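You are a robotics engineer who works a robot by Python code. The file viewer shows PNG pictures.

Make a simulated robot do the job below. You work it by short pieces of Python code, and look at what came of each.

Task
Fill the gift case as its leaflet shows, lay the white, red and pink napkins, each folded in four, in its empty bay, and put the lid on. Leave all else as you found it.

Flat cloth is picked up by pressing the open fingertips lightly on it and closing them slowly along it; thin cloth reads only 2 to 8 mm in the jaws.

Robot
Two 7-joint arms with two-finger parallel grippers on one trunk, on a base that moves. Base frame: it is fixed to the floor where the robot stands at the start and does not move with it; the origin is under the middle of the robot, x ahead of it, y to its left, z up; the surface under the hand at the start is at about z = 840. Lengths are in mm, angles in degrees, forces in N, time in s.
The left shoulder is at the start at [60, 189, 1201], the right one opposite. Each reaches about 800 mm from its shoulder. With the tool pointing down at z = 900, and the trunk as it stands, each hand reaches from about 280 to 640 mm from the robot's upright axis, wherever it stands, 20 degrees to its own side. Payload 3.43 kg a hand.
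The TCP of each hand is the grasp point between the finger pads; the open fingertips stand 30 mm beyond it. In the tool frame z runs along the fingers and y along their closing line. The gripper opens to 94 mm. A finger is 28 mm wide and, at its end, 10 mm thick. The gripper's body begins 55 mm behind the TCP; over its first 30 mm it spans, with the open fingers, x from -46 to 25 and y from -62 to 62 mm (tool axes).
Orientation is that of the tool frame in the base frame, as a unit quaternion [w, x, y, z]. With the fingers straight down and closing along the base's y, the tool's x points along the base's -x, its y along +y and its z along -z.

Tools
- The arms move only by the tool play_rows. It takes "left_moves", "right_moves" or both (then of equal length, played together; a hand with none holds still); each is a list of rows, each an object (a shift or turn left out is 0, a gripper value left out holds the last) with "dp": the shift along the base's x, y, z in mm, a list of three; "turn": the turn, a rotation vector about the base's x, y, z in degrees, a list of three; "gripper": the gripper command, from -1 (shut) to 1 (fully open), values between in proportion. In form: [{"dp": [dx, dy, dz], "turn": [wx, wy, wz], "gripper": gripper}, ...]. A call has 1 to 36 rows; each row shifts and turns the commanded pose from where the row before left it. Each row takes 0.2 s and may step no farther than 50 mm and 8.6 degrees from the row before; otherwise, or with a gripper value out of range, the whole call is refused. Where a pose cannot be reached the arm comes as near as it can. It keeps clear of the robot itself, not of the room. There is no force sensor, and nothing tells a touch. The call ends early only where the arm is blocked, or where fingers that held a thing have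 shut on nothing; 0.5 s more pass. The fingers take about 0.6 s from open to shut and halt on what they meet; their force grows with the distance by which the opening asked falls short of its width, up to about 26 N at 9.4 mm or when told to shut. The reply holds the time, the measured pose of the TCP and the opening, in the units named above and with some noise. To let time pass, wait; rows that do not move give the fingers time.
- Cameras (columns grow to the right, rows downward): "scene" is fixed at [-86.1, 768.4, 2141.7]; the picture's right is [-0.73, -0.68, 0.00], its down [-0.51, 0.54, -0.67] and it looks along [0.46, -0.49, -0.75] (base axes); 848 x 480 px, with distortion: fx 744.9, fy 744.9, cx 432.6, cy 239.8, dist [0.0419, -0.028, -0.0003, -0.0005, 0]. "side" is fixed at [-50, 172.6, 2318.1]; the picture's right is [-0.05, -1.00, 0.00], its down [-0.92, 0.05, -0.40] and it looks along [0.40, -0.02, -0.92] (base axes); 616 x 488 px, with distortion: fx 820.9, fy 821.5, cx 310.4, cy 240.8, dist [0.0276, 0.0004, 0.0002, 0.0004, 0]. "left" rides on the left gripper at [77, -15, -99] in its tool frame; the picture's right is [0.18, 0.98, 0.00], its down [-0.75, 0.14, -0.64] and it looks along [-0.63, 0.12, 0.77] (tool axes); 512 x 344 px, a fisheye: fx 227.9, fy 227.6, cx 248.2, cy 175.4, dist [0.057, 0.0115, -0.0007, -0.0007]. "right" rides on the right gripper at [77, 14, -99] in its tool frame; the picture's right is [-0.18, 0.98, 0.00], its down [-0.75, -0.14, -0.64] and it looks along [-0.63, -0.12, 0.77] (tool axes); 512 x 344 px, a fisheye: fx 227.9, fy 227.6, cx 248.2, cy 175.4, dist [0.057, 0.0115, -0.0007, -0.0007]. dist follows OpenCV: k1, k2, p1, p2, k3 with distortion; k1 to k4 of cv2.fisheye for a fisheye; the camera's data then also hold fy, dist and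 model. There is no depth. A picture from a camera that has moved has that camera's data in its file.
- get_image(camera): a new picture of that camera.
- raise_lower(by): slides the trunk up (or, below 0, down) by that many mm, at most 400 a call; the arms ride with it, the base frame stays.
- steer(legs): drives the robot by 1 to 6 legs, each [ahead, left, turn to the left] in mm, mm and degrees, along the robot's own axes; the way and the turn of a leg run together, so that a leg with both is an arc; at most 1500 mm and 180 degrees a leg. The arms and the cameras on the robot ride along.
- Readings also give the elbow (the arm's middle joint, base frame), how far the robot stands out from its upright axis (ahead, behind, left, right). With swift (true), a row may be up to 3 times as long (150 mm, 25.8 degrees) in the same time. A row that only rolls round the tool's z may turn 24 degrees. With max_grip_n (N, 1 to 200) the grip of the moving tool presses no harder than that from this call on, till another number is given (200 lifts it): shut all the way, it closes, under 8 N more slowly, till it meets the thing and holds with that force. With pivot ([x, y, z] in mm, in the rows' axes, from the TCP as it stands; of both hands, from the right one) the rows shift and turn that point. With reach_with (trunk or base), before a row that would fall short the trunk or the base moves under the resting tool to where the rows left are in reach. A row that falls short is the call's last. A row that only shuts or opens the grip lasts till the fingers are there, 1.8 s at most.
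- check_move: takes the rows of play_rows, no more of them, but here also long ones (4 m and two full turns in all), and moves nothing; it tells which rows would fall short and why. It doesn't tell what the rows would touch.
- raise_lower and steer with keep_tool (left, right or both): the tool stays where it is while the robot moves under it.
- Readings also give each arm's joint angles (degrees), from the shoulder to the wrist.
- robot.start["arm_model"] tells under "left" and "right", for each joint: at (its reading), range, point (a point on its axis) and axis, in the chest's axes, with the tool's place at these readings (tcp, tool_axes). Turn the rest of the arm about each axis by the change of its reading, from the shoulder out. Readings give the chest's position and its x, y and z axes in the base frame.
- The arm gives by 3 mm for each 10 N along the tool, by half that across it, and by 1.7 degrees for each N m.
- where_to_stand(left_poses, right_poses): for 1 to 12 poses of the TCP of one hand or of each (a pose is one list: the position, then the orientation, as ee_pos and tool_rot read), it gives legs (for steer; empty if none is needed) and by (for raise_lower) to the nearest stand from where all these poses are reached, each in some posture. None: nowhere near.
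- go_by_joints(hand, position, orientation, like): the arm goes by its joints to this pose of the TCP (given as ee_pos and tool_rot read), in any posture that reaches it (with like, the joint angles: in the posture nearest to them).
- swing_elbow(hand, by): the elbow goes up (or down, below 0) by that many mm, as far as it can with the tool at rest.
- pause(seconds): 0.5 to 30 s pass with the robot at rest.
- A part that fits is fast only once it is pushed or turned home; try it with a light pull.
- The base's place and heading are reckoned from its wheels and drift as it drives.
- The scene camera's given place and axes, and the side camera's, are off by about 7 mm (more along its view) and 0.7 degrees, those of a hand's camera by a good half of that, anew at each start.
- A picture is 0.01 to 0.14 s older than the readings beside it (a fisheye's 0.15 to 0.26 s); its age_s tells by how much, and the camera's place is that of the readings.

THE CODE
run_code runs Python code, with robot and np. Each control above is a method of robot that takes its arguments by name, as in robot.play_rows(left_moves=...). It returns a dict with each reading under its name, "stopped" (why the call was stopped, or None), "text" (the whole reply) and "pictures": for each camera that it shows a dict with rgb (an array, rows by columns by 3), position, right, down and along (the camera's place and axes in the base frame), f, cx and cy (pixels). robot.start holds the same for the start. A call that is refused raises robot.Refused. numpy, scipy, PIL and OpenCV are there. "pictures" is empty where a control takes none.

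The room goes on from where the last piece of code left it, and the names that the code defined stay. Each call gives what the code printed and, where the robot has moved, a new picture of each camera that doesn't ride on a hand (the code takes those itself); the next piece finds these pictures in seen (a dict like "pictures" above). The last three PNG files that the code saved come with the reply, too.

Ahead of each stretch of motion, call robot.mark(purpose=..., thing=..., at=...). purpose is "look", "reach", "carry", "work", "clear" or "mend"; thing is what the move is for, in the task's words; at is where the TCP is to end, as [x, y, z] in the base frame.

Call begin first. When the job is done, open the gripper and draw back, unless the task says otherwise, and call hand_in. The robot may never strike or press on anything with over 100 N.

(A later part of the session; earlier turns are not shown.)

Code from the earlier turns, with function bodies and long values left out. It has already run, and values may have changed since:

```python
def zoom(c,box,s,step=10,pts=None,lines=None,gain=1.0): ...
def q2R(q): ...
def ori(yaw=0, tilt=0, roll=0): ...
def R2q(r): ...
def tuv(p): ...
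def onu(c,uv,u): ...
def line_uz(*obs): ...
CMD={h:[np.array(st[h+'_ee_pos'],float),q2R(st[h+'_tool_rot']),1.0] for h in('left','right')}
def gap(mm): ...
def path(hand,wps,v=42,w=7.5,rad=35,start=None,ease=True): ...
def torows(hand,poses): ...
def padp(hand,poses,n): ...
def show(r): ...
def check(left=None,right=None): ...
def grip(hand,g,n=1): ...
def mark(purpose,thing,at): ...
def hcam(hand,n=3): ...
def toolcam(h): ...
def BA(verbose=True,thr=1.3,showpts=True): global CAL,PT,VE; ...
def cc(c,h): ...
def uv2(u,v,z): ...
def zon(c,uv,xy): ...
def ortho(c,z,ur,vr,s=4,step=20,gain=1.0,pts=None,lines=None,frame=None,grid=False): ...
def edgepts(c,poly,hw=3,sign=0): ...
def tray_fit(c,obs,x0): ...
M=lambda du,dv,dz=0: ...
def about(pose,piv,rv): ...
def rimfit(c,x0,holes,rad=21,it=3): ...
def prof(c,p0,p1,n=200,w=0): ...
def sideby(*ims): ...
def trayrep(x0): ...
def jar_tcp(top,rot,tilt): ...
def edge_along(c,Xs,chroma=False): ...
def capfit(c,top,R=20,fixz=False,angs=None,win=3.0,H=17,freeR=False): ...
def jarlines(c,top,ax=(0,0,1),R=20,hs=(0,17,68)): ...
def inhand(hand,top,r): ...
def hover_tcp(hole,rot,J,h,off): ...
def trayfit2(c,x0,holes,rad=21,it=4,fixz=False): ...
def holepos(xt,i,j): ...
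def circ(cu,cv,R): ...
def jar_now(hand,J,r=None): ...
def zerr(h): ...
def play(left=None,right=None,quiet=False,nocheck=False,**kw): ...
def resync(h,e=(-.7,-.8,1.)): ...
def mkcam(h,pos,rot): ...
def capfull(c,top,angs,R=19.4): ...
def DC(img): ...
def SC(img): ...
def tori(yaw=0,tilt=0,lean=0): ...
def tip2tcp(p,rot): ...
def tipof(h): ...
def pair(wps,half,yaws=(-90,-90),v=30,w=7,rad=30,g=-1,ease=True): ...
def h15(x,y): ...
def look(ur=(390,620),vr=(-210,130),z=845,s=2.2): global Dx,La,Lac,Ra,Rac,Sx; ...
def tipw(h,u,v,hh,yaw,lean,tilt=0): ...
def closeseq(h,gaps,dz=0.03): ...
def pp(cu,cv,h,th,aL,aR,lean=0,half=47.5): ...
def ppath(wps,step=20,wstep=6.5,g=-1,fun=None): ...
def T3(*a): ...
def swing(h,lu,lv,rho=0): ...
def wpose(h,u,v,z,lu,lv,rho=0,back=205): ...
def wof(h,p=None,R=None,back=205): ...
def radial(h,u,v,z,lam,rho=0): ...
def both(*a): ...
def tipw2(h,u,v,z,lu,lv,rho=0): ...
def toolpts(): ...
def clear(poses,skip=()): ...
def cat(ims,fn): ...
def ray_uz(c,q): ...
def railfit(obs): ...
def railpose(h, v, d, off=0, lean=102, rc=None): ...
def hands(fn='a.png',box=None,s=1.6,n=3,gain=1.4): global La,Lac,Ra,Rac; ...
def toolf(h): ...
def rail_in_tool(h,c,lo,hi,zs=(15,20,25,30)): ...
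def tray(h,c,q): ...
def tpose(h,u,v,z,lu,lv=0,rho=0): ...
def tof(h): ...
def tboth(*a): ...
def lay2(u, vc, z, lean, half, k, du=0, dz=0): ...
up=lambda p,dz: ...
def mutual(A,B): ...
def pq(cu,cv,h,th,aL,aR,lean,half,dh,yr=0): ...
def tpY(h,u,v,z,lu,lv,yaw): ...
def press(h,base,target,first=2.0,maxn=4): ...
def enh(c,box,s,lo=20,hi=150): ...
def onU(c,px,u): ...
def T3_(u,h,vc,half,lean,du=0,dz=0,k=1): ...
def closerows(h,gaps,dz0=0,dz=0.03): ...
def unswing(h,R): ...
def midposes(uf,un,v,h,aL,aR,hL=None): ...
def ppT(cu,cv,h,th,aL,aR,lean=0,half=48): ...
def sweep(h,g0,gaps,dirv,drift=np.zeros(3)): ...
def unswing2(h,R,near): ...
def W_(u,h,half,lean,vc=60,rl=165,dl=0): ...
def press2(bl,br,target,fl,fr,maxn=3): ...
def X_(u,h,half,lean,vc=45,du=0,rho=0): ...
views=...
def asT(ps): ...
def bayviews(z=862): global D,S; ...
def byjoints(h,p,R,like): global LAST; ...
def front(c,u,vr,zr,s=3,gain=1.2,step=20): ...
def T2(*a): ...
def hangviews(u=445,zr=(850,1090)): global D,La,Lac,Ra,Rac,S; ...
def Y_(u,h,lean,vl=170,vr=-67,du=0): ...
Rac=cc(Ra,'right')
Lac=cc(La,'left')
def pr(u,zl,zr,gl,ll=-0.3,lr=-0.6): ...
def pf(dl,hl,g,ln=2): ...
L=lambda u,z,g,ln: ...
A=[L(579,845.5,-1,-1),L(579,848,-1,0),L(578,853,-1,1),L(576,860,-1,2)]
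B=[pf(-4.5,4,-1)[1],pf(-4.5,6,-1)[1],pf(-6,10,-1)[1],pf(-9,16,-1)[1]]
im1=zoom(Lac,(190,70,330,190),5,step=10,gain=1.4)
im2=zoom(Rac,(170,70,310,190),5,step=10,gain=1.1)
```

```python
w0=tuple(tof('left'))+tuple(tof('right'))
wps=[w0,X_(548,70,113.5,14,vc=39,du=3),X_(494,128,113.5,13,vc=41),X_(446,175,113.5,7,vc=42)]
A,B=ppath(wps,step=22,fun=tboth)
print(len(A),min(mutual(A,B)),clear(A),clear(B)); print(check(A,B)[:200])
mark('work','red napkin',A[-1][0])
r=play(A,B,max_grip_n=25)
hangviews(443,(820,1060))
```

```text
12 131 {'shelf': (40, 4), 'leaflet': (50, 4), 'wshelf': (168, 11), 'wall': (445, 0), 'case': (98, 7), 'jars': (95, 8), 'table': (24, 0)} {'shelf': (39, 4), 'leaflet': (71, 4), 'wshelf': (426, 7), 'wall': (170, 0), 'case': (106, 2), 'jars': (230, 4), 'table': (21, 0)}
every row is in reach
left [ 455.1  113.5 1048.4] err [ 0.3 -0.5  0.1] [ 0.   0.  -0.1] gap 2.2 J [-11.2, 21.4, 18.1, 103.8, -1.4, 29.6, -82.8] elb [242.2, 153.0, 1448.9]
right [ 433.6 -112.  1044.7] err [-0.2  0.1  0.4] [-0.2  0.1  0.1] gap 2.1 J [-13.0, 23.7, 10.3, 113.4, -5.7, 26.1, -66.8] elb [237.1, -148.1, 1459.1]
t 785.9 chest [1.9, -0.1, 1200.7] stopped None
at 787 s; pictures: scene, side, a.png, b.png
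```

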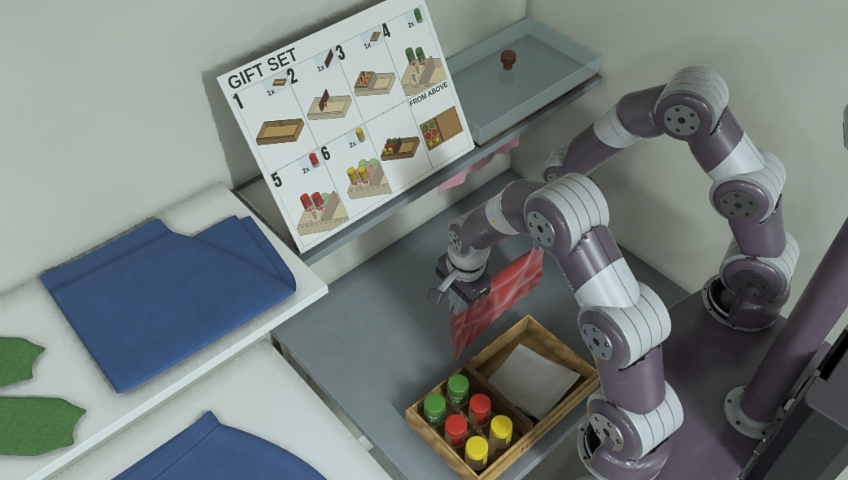

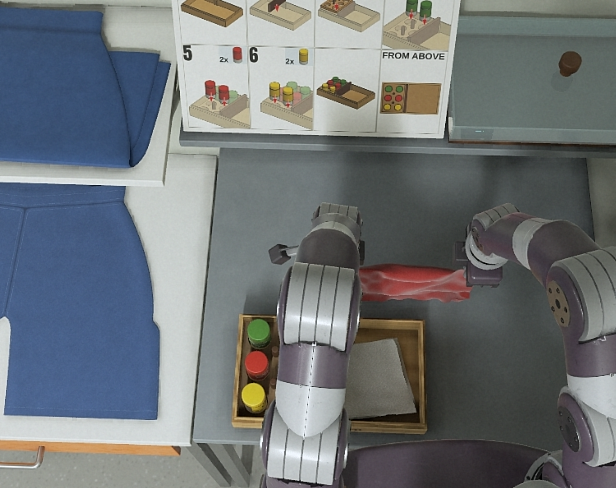

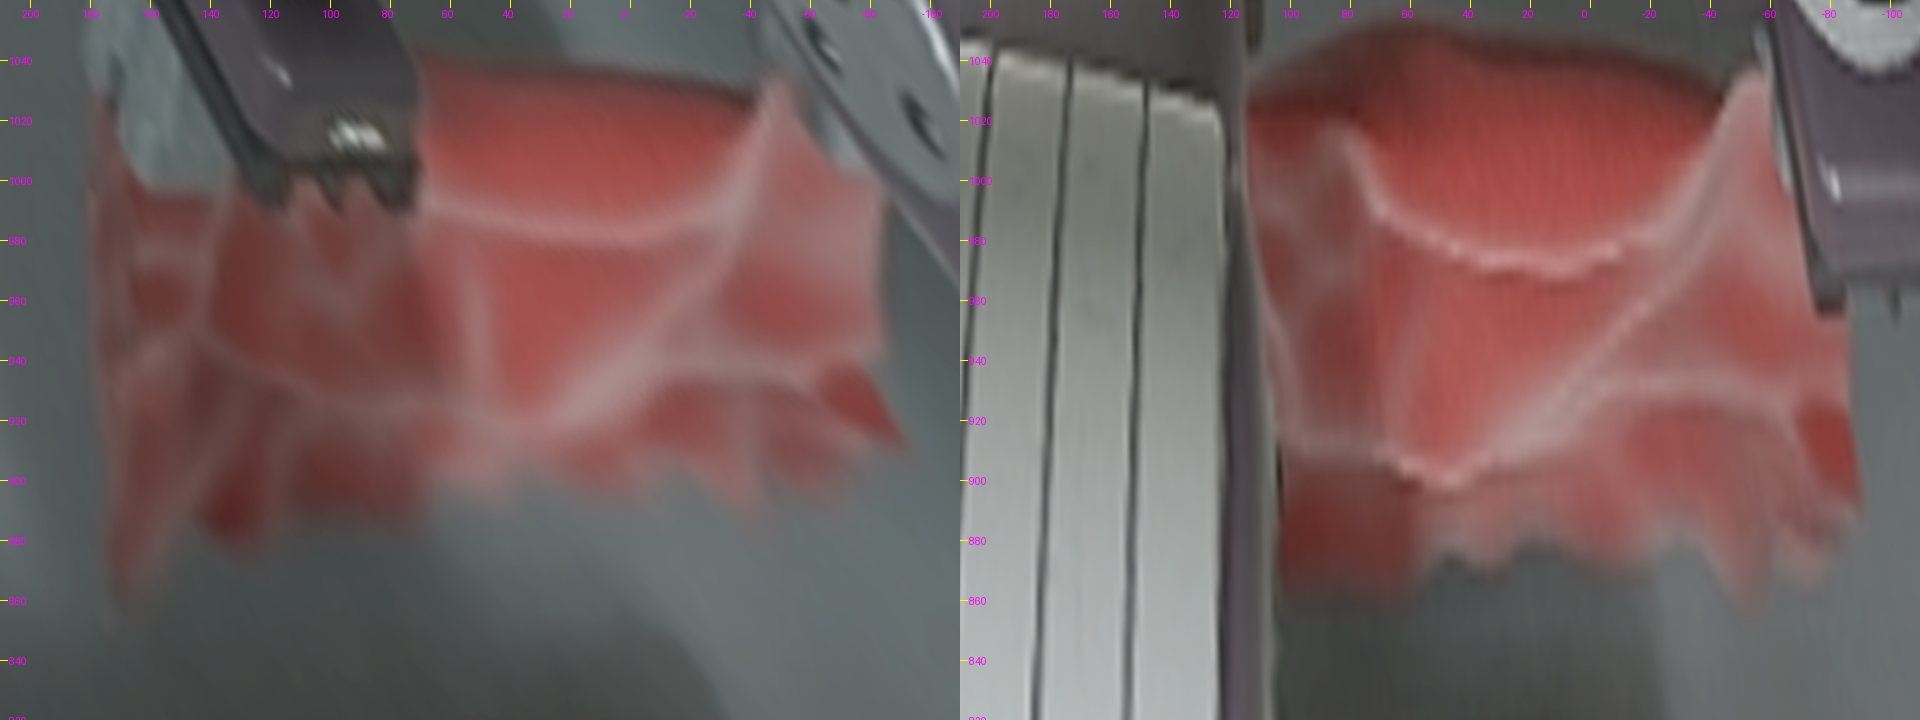

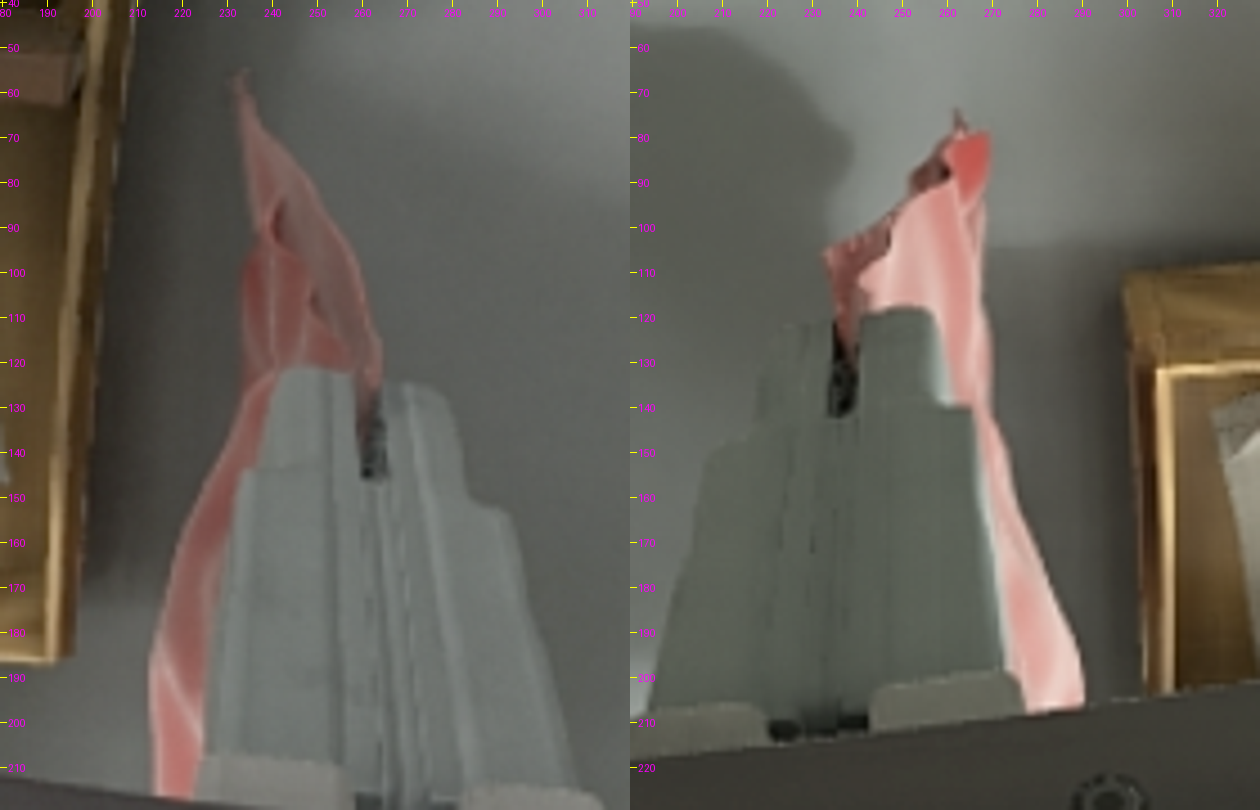

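```python
w0=tuple(tof('left'))+tuple(tof('right'))
wps=[w0,X_(445,150,113,7,vc=42),X_(452,132,113,8,vc=42),X_(477,112,113,11,vc=42),X_(512,83,113,14,vc=42),X_(547,50,113,15,vc=42),X_(572,23,113,14,vc=42),X_(582,12,112.5,10,vc=42)]
A,B=ppath(wps,step=15,fun=tboth)
print(len(A),min(mutual(A,B)),clear(A),clear(B)); print(check(A,B)[:200])
mark('work','red napkin',A[-1][0])
r=play(A,B,max_grip_n=25)
views((400,650),(-130,230),845)
```

```text
18 129 {'shelf': (57, 10), 'leaflet': (67, 9), 'wshelf': (170, 0), 'wall': (448, 17), 'case': (76, 5), 'jars': (69, 4), 'table': (12, 17)} {'shelf': (60, 10), 'leaflet': (87, 10), 'wshelf': (426, 7), 'wall': (175, 14), 'case': (86, 5), 'jars': (219, 11), 'table': (8, 17)}
every row is in reach
left [588.1 100.3 885.5] err [-0.5 -0.3  0.5] [-0.   0.1  0.3] gap 2.2 J [-9.9, 62.3, 13.5, 65.9, -1.6, 28.3, -83.9] elb [358.0, 137.0, 1280.1]
right [ 567.9 -123.7  881.1] err [ 0.1 -0.2  0.1] [0.1 0.3 0.1] gap 2.1 J [-8.2, 62.3, 8.1, 77.5, -5.6, 22.5, -71.5] elb [359.1, -145.9, 1295.1]
t 791.7 chest [3.0, 0.2, 1200.7] stopped None
at 792 s; pictures: scene, side, a.png, b.png, c.png
```

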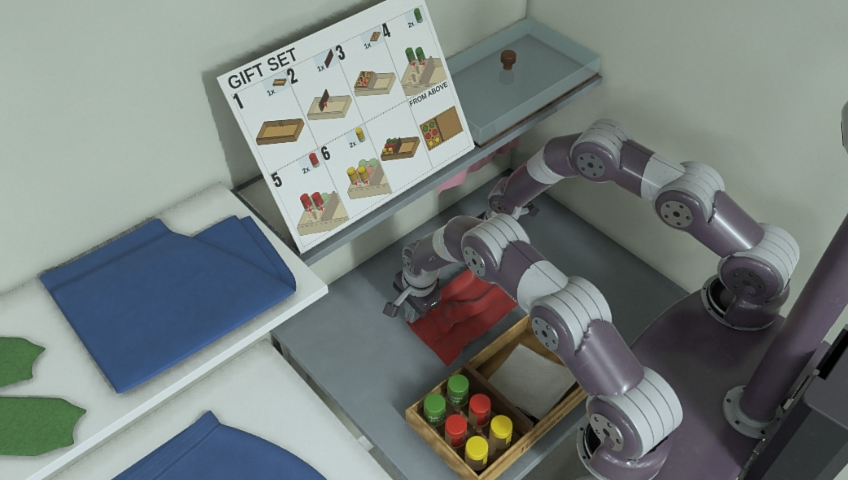

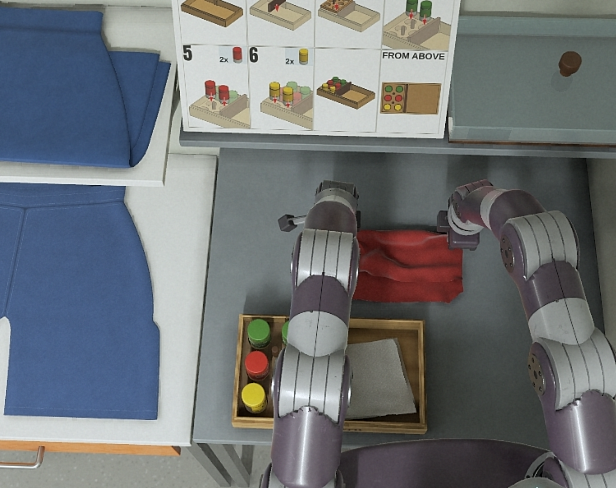

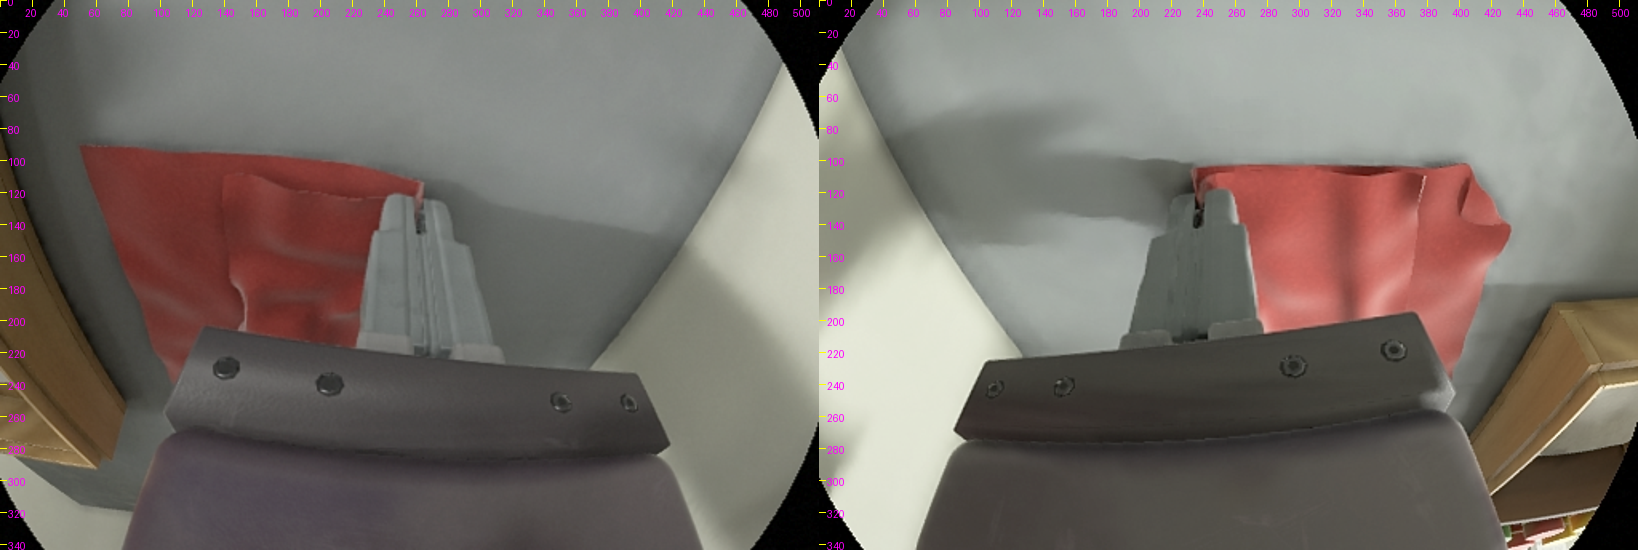

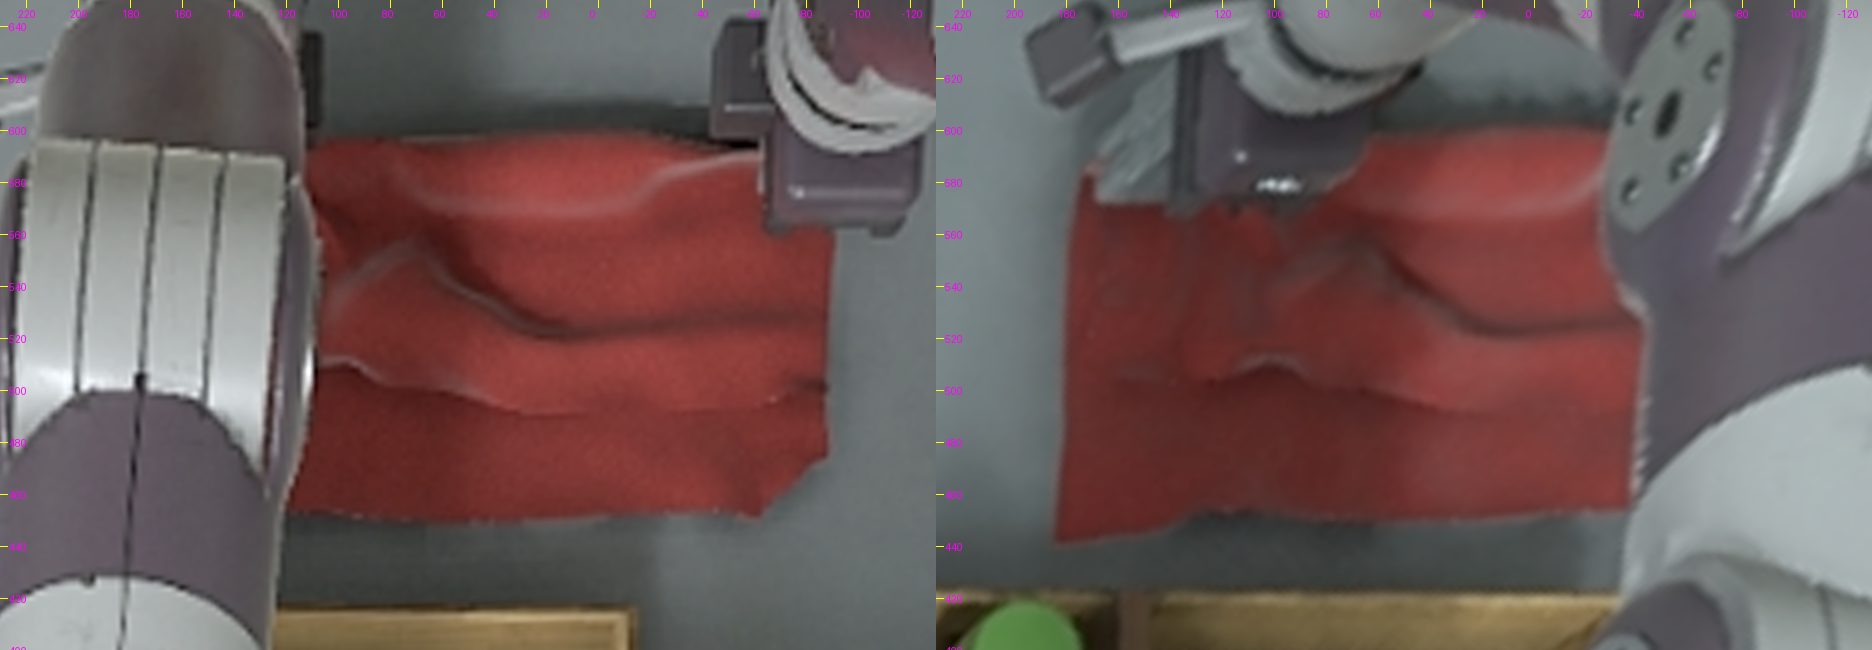

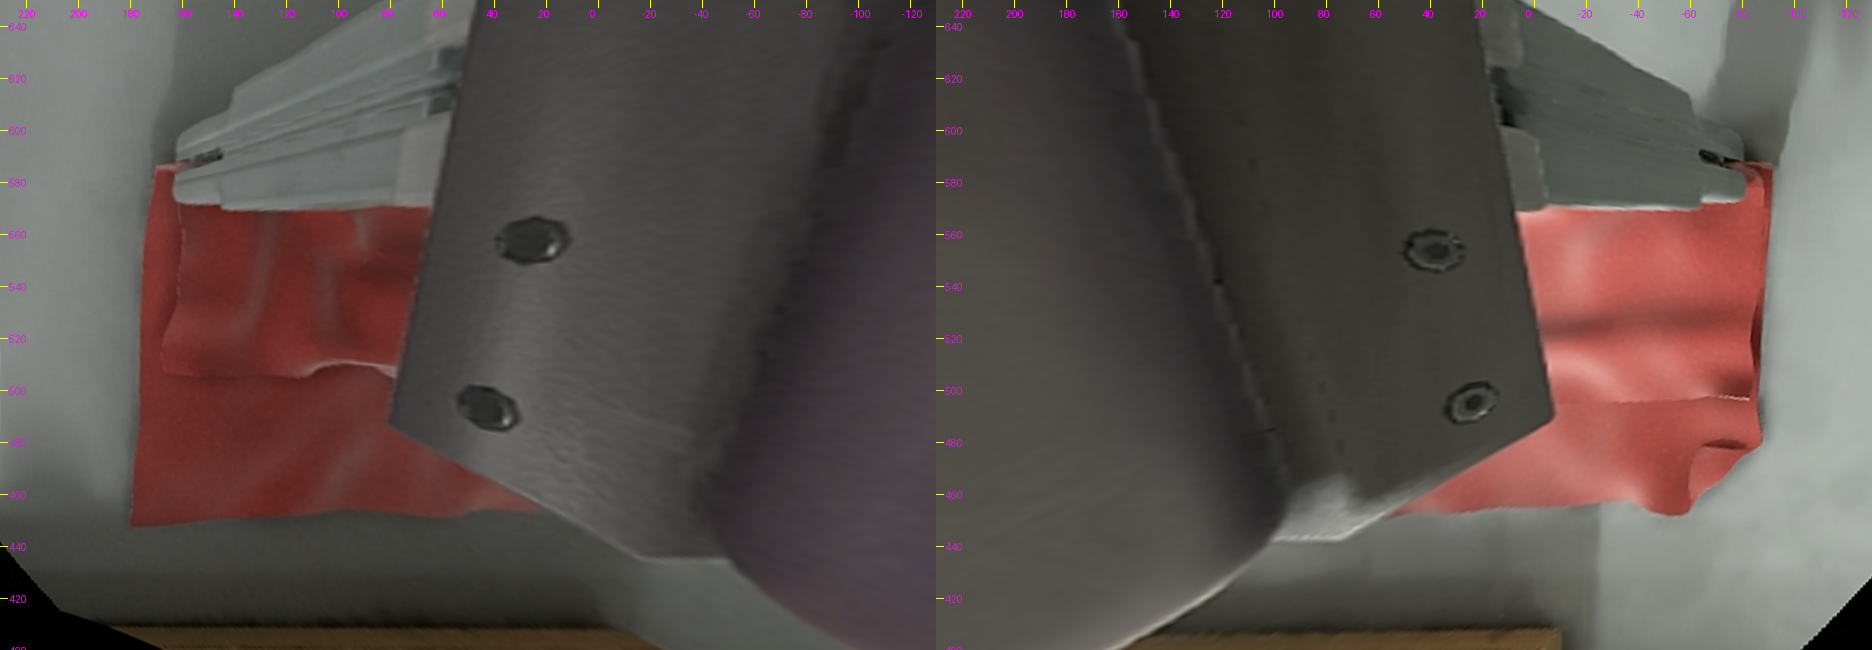

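```python
mark('clear','red napkin',tpose('right',530,-55,895,8,0,-50)[0])
A=[(CMD['left'][0],CMD['left'][1],gap(14))]*2; B=[(CMD['right'][0],CMD['right'][1],gap(14))]*2
A+=path('left',[tpose('left',580,155,888,12,0,4)+(gap(18),),tpose('left',545,148,897,9,0,48)+(gap(27),),tpose('left',520,130,876,3,0,90)+(gap(29),)],v=22,w=8,rad=15,start=A[-1])
B+=path('right',[tpose('right',580,-71,884,12,0,-4)+(gap(18),),tpose('right',540,-58,893,9,0,-48)+(gap(27),),tpose('right',510,-42,872,3,0,-90)+(gap(29),)],v=22,w=8,rad=15,start=B[-1])
print(min(mutual(A,B)),clear(A),clear(B),check(A,B)[:100])
assert min(mutual(A,B))>=20
r=play(A,B,max_grip_n=25)
views((400,650),(-130,230),843)
```

```text
39 {'shelf': (53, 8), 'leaflet': (68, 8), 'wshelf': (217, 5), 'wall': (405, 12), 'case': (94, 15), 'jars': (77, 15), 'table': (12, 1)} {'shelf': (57, 8), 'leaflet': (78, 9), 'wshelf': (406, 14), 'wall': (173, 4), 'case': (88, 15), 'jars': (186, 15), 'table': (8, 1)} every row is in reach
left [528.   80.9 906.1] err [-0.2 -0.7  0.1] [0.3 0.  0. ] gap 30.2 J [-13.3, 52.5, 18.3, 75.2, -1.3, 31.0, 9.2] elb [340.1, 122.9, 1317.1]
right [502.4 -88.9 901.6] err [ 0.  -0.1 -0.4] [-0.2  0.1  0.1] gap 30.1 J [-13.3, 51.9, 14.4, 85.9, -2.6, 25.0, 20.9] elb [337.0, -123.9, 1331.0]
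t 795.7 chest [2.8, 0.2, 1200.7] stopped None
at 796 s; pictures: scene, side, a.png, b.png, c.png
```

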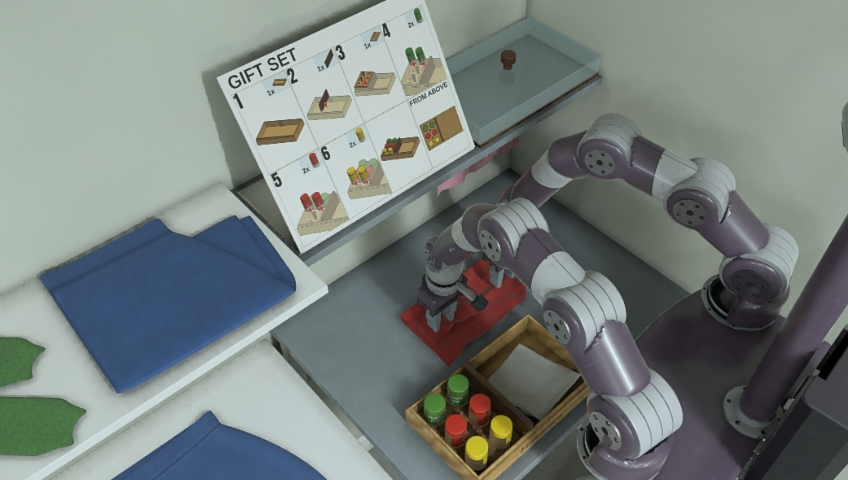

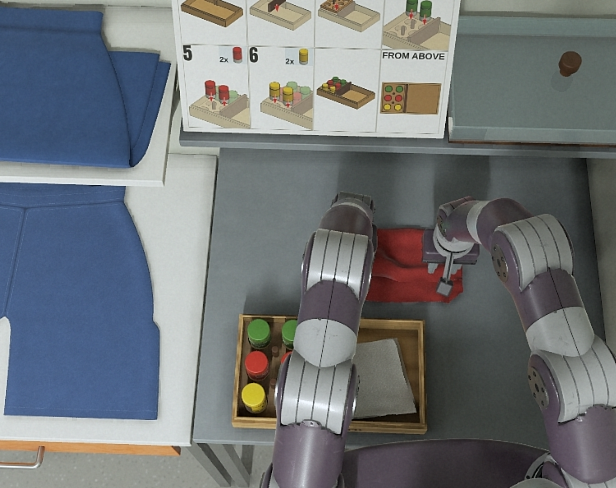

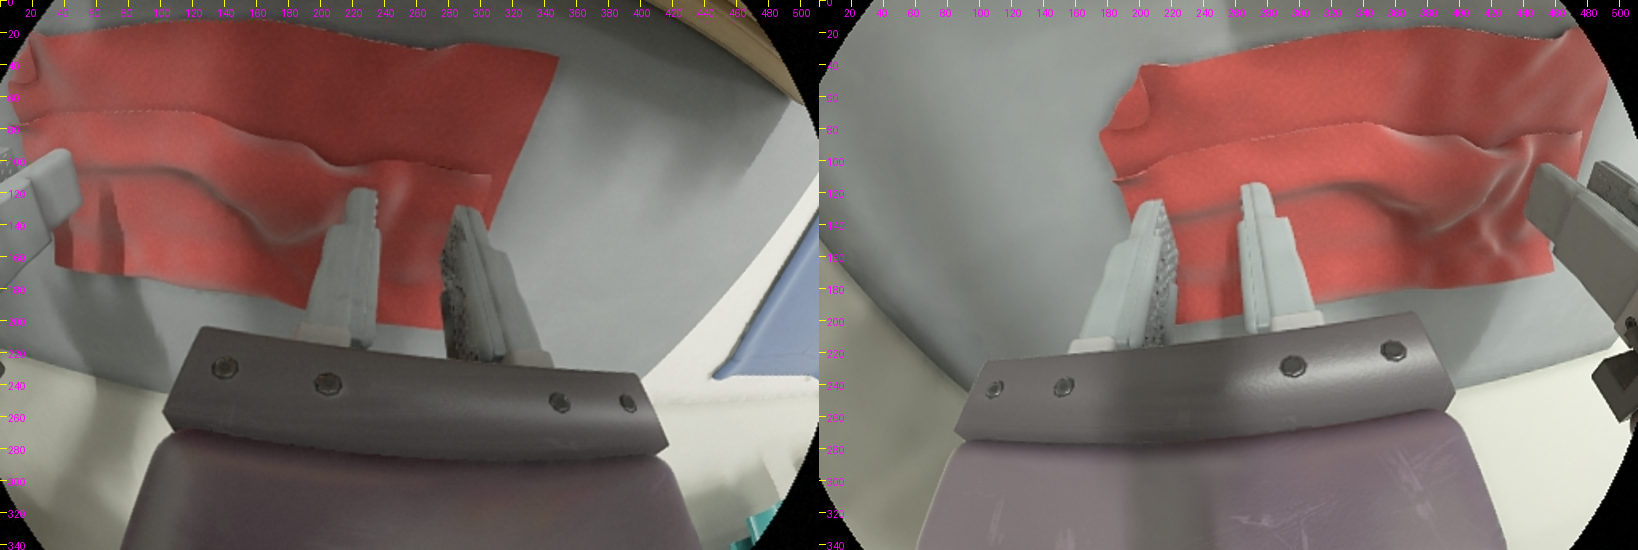

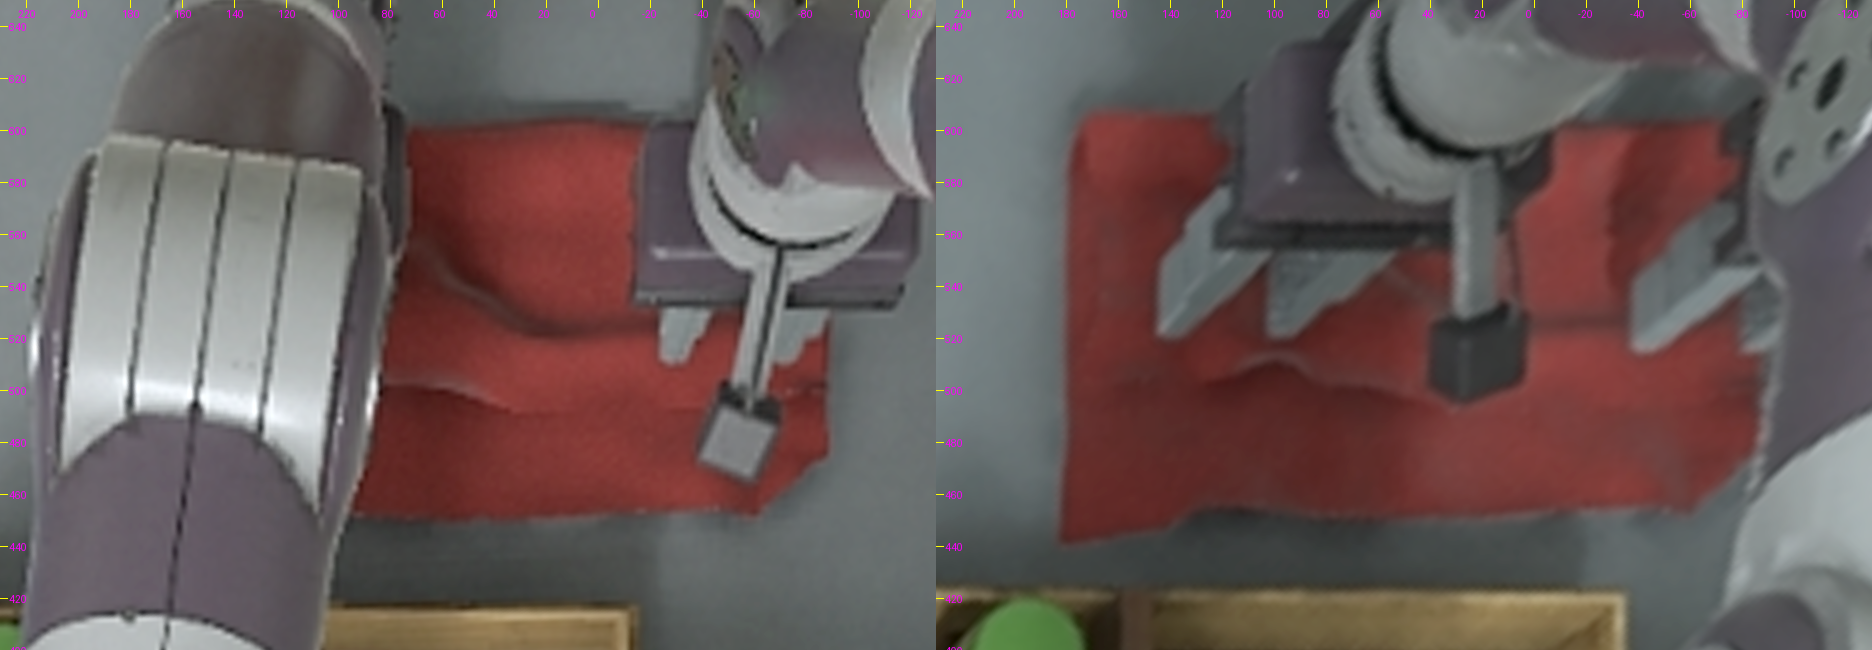

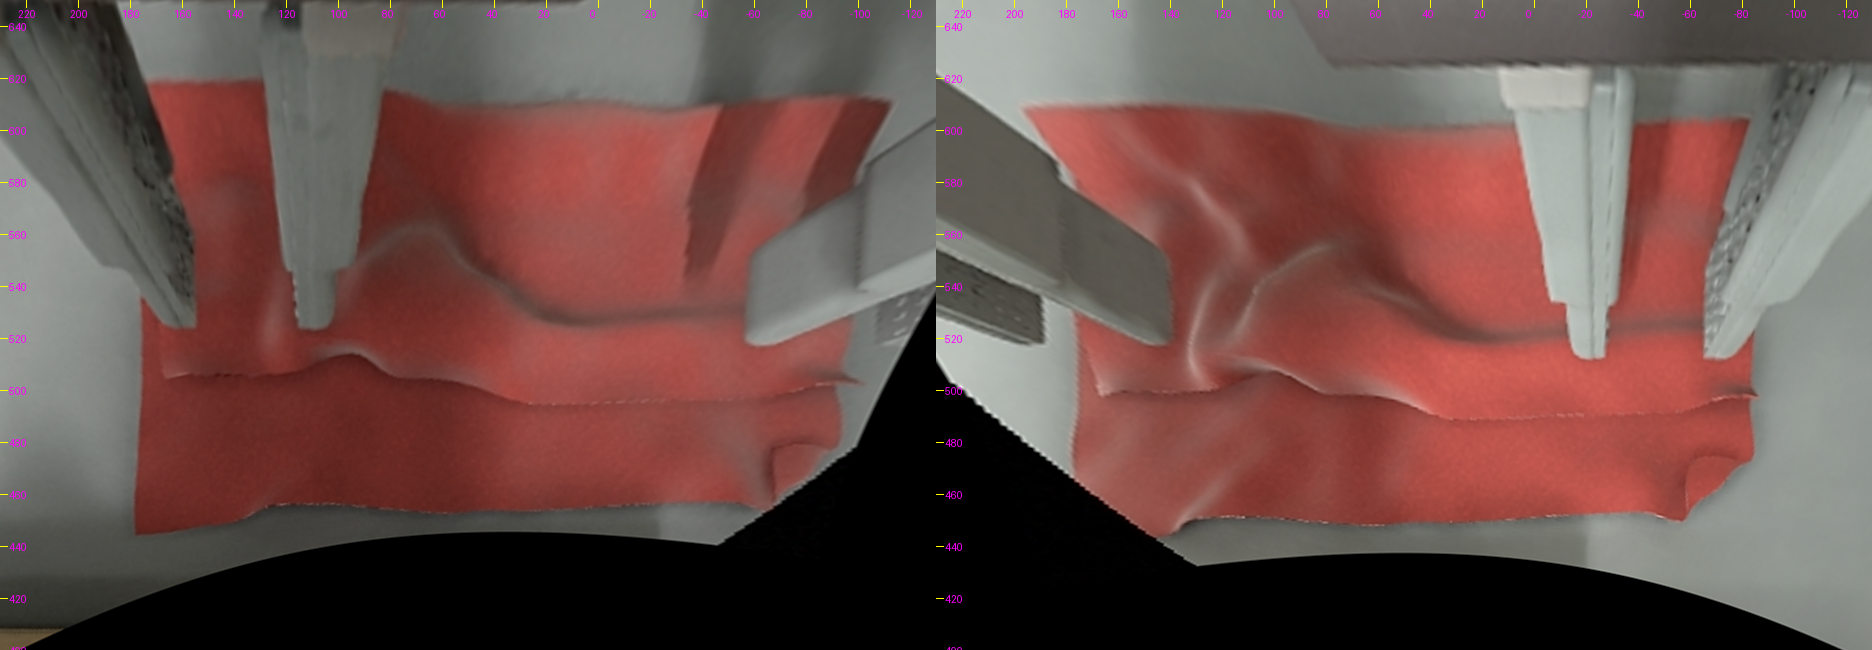

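```python
A=path('left',[tpose('left',521,137,858,0.5,0,90)+(gap(29),),tpose('left',521,137,845.5,0,0,90)+(gap(29),)],v=13,w=6,rad=6)
B=path('right',[tpose('right',509,-45,855,0.5,0,-90)+(gap(29),),tpose('right',509,-45,841.8,0,0,-90)+(gap(29),)],v=13,w=6,rad=6)
mark('reach','red napkin',B[-1][0])
r=play(A,B,max_grip_n=25)
bl,br=zerr('left'),zerr('right'); print(bl,br)
press2(bl,br,1.9,3.4,3.6)
hands('a.png'); i1=zoom(Lac,(170,70,350,180),4.5,step=10,gain=1.3); i2=zoom(Rac,(150,70,330,180),4.5,step=10,gain=1.1); cat([i1,i2],'b.png')
r=play(closerows('left',[26,23,20]),closerows('right',[26,23,20]),max_grip_n=25)
hands('a.png'); i1=zoom(Lac,(170,70,350,180),4.5,step=10,gain=1.3); i2=zoom(Rac,(150,70,330,180),4.5,step=10,gain=1.1); cat([i1,i2],'a.png')
```

```text
left [531.2  88.4 875.6] err [-0.2  0.1  0.1] [-0.1  0.   0. ] gap 27.2 J [-12.1, 59.1, 17.1, 69.8, 0.1, 33.9, 6.7] elb [352.0, 125.9, 1286.9]
right [502.2 -92.3 871.3] err [-0.5 -0.5 -0.5] [-0.1  0.1  0. ] gap 27.0 J [-12.4, 57.7, 14.0, 81.1, -0.2, 27.2, 17.9] elb [349.0, -124.9, 1303.0]
t 797.1 chest [2.9, 0.2, 1200.7] stopped None
0.10000000000002274 -0.5
left 842.1 over 2.3
right 838.2 over 2.0
left [531.1  87.7 874.4] err [-0.3 -0.6  2.4] [-0.1 -0.2  0. ] gap 19.4 J [-12.1, 59.4, 17.0, 69.5, 0.1, 33.8, 6.8] elb [351.9, 126.1, 1285.1]
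right [502.8 -91.7 870. ] err [0.1 0.1 1.9] [-0.1  0.   0. ] gap 18.2 J [-12.4, 58.1, 13.9, 80.6, -0.2, 27.2, 17.9] elb [350.0, -124.9, 1300.8]
t 799.1 chest [2.0, -0.1, 1200.8] stopped None
at 799 s; pictures: scene, side, b.png, a.png
```

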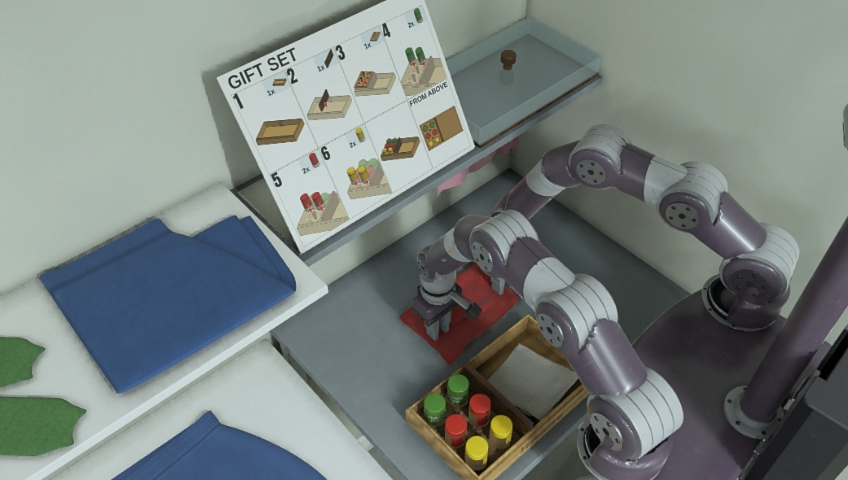

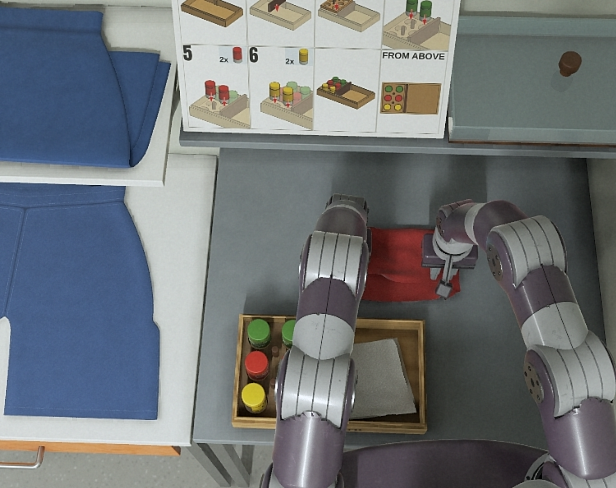

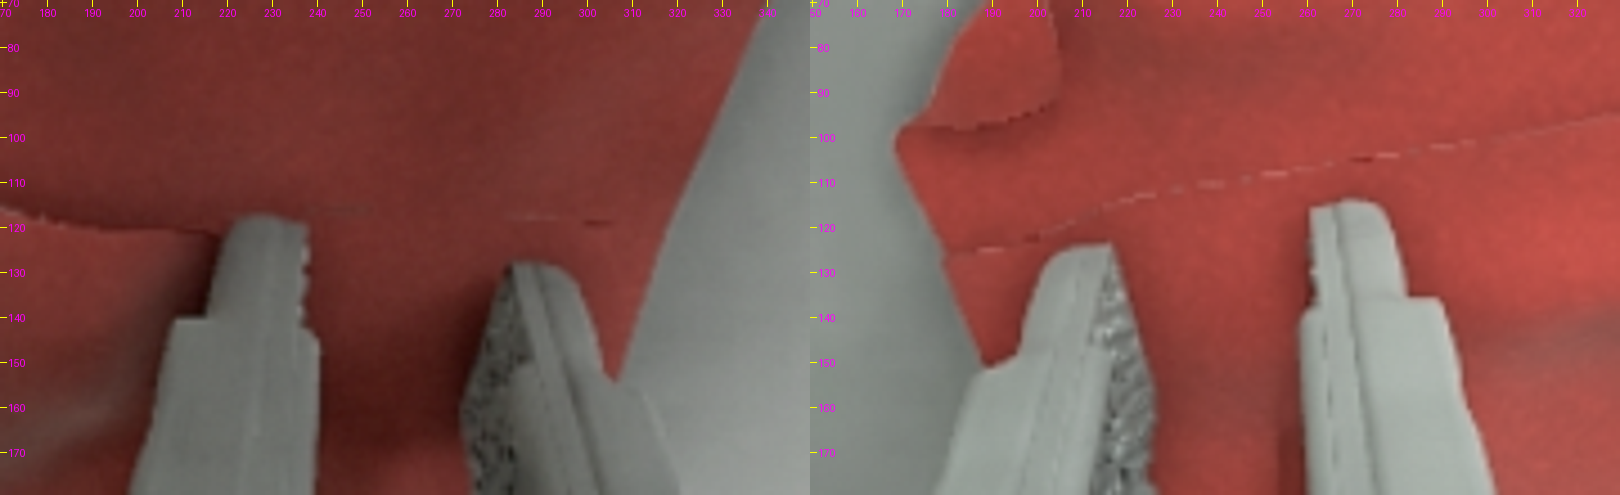

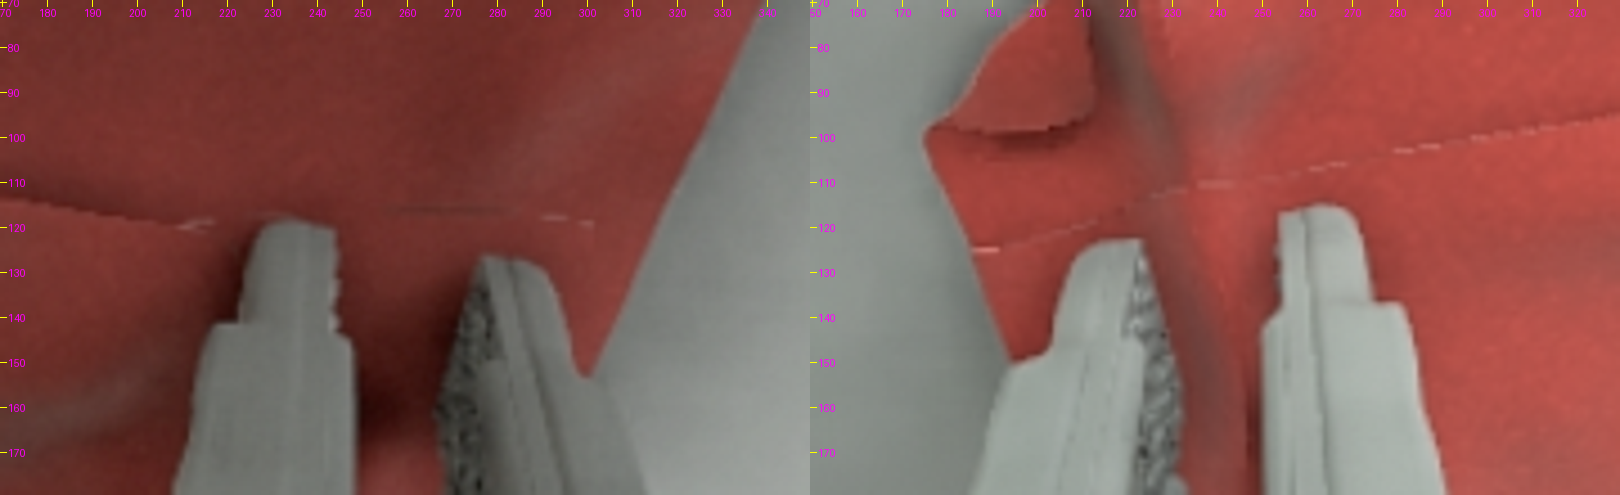

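```python
A=closerows('left',[24,29],dz=0)+closerows('left',[29,26,23,20],dz0=1.25,dz=0)
B=closerows('right',[24,29],dz=0)+closerows('right',[29,26,23,20],dz0=1.0,dz=0)
r=play(A,B,max_grip_n=25)
hands('a.png'); i1=zoom(Lac,(170,60,350,180),4.5,step=10,gain=1.3); i2=zoom(Rac,(150,60,330,180),4.5,step=10,gain=1.1); cat([i1,i2],'a.png')
```

```text
left [530.9  88.1 874.5] err [-0.5 -0.2  1.2] [-0.  -0.2  0. ] gap 19.8 J [-12.1, 59.3, 17.1, 69.6, -0.1, 33.7, 6.9] elb [352.0, 125.9, 1286.0]
right [502.6 -92.4 869.9] err [-0.1 -0.6  0.8] [-0.1  0.2  0. ] gap 20.0 J [-12.4, 58.1, 13.9, 80.6, -0.2, 27.4, 17.9] elb [350.0, -124.9, 1300.8]
t 811.0 chest [2.4, -0.2, 1200.8] stopped None
at 811 s; pictures: scene, side, a.png
```

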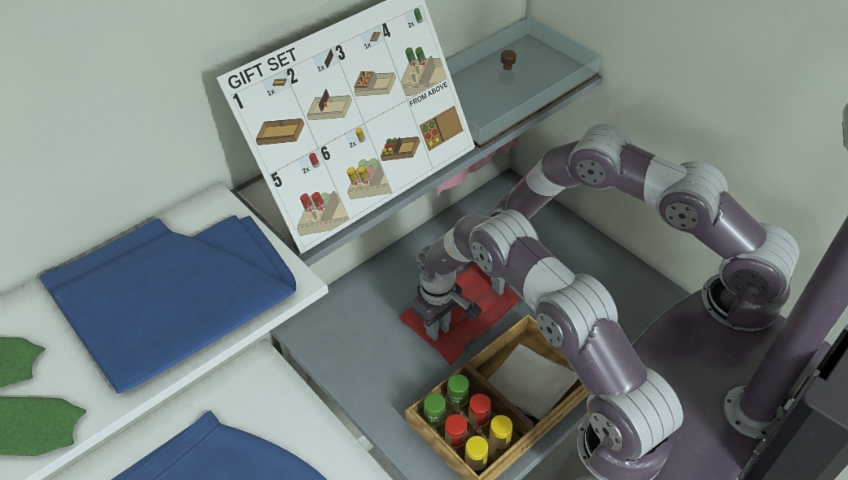

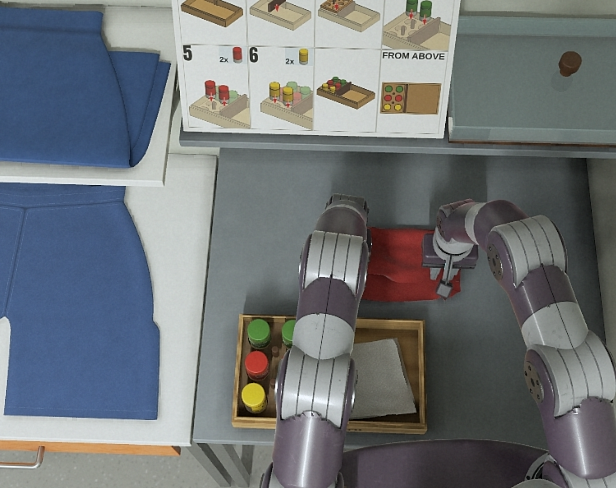

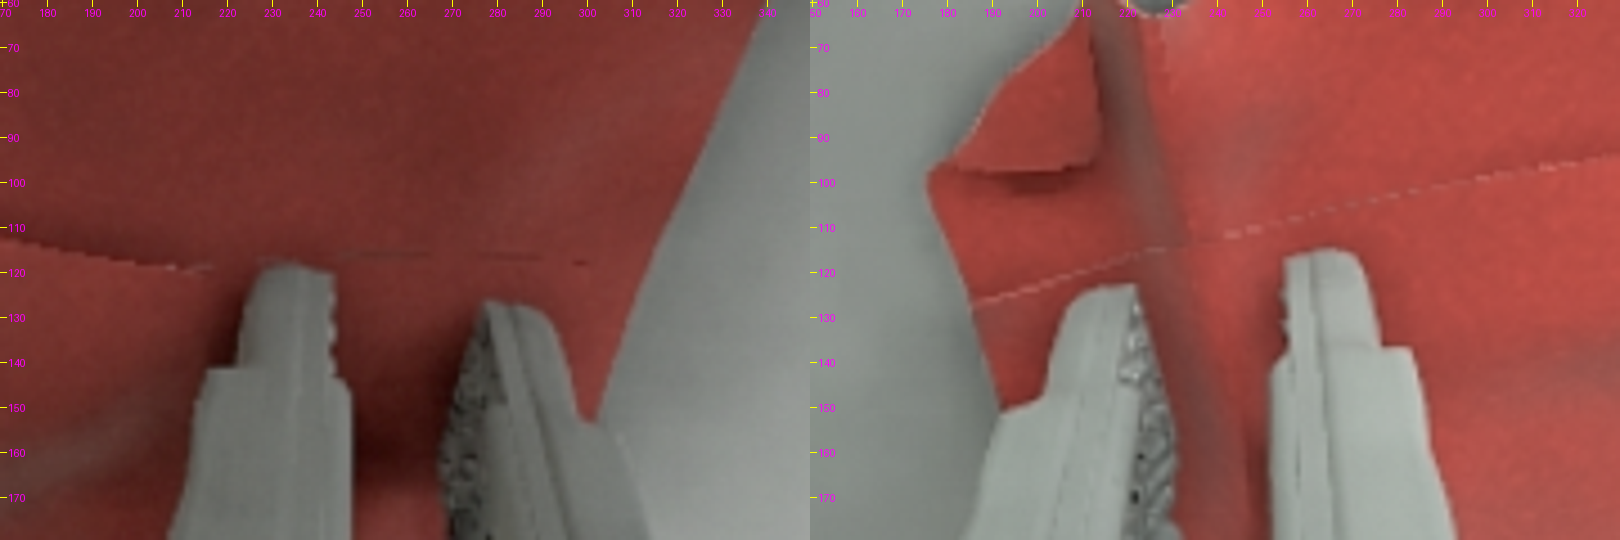

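```python
A=closerows('left',[24,29],dz=0); B=closerows('right',[24,29],dz=0)
A+=path('left',[tpose('left',521,136,864,0,0,90)+(gap(31),),tpose('left',521,118,874,1,0,90)+(gap(33),),tpose('left',526,102,866,0,0,90)+(gap(33),)],v=6,rad=8,start=A[-1])
B+=path('right',[tpose('right',509,-47,860,0,0,-84)+(gap(29),),tpose('right',516,-54,866,0,0,-42)+(gap(28),),tpose('right',522,-50,858,-0.8,0,0)+(gap(27),)],v=20,w=8,rad=8,start=B[-1])
print(len(A),len(B),mutual(A,B),check(A,B)[:100])
assert min(mutual(A,B))>=20
mark('mend','red napkin',B[-1][0])
r=play(A,B,max_grip_n=25)
views((400,650),(-130,230),843)
i1=zoom(Lac,(130,60,370,190),3.4,step=10,gain=1.3); i2=zoom(Rac,(130,60,370,190),3.4,step=10,gain=1.1); cat([i1,i2],'a.png')
```

```text
14 15 [59, 59, 59, 59, 59, 57, 50, 44, 40, 37, 38, 42, 47, 48, 47] every row is in reach
left [533.4  52.2 896.7] err [ 0.2 -0.8  0.7] [0.  0.1 0. ] gap 32.0 J [-16.2, 58.2, 15.5, 68.5, -0.1, 37.7, 11.0] elb [345.0, 106.0, 1296.2]
right [514.9 -98.3 888.1] err [-0.7 -0.3  0.1] [-0.3  0.1  0.1] gap 26.1 J [-11.3, 57.1, 13.2, 78.4, -0.1, 32.1, -73.4] elb [349.0, -130.9, 1308.0]
t 814.9 chest [3.0, -0.2, 1200.8] stopped None
at 815 s; pictures: scene, side, b.png, c.png, a.png
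```

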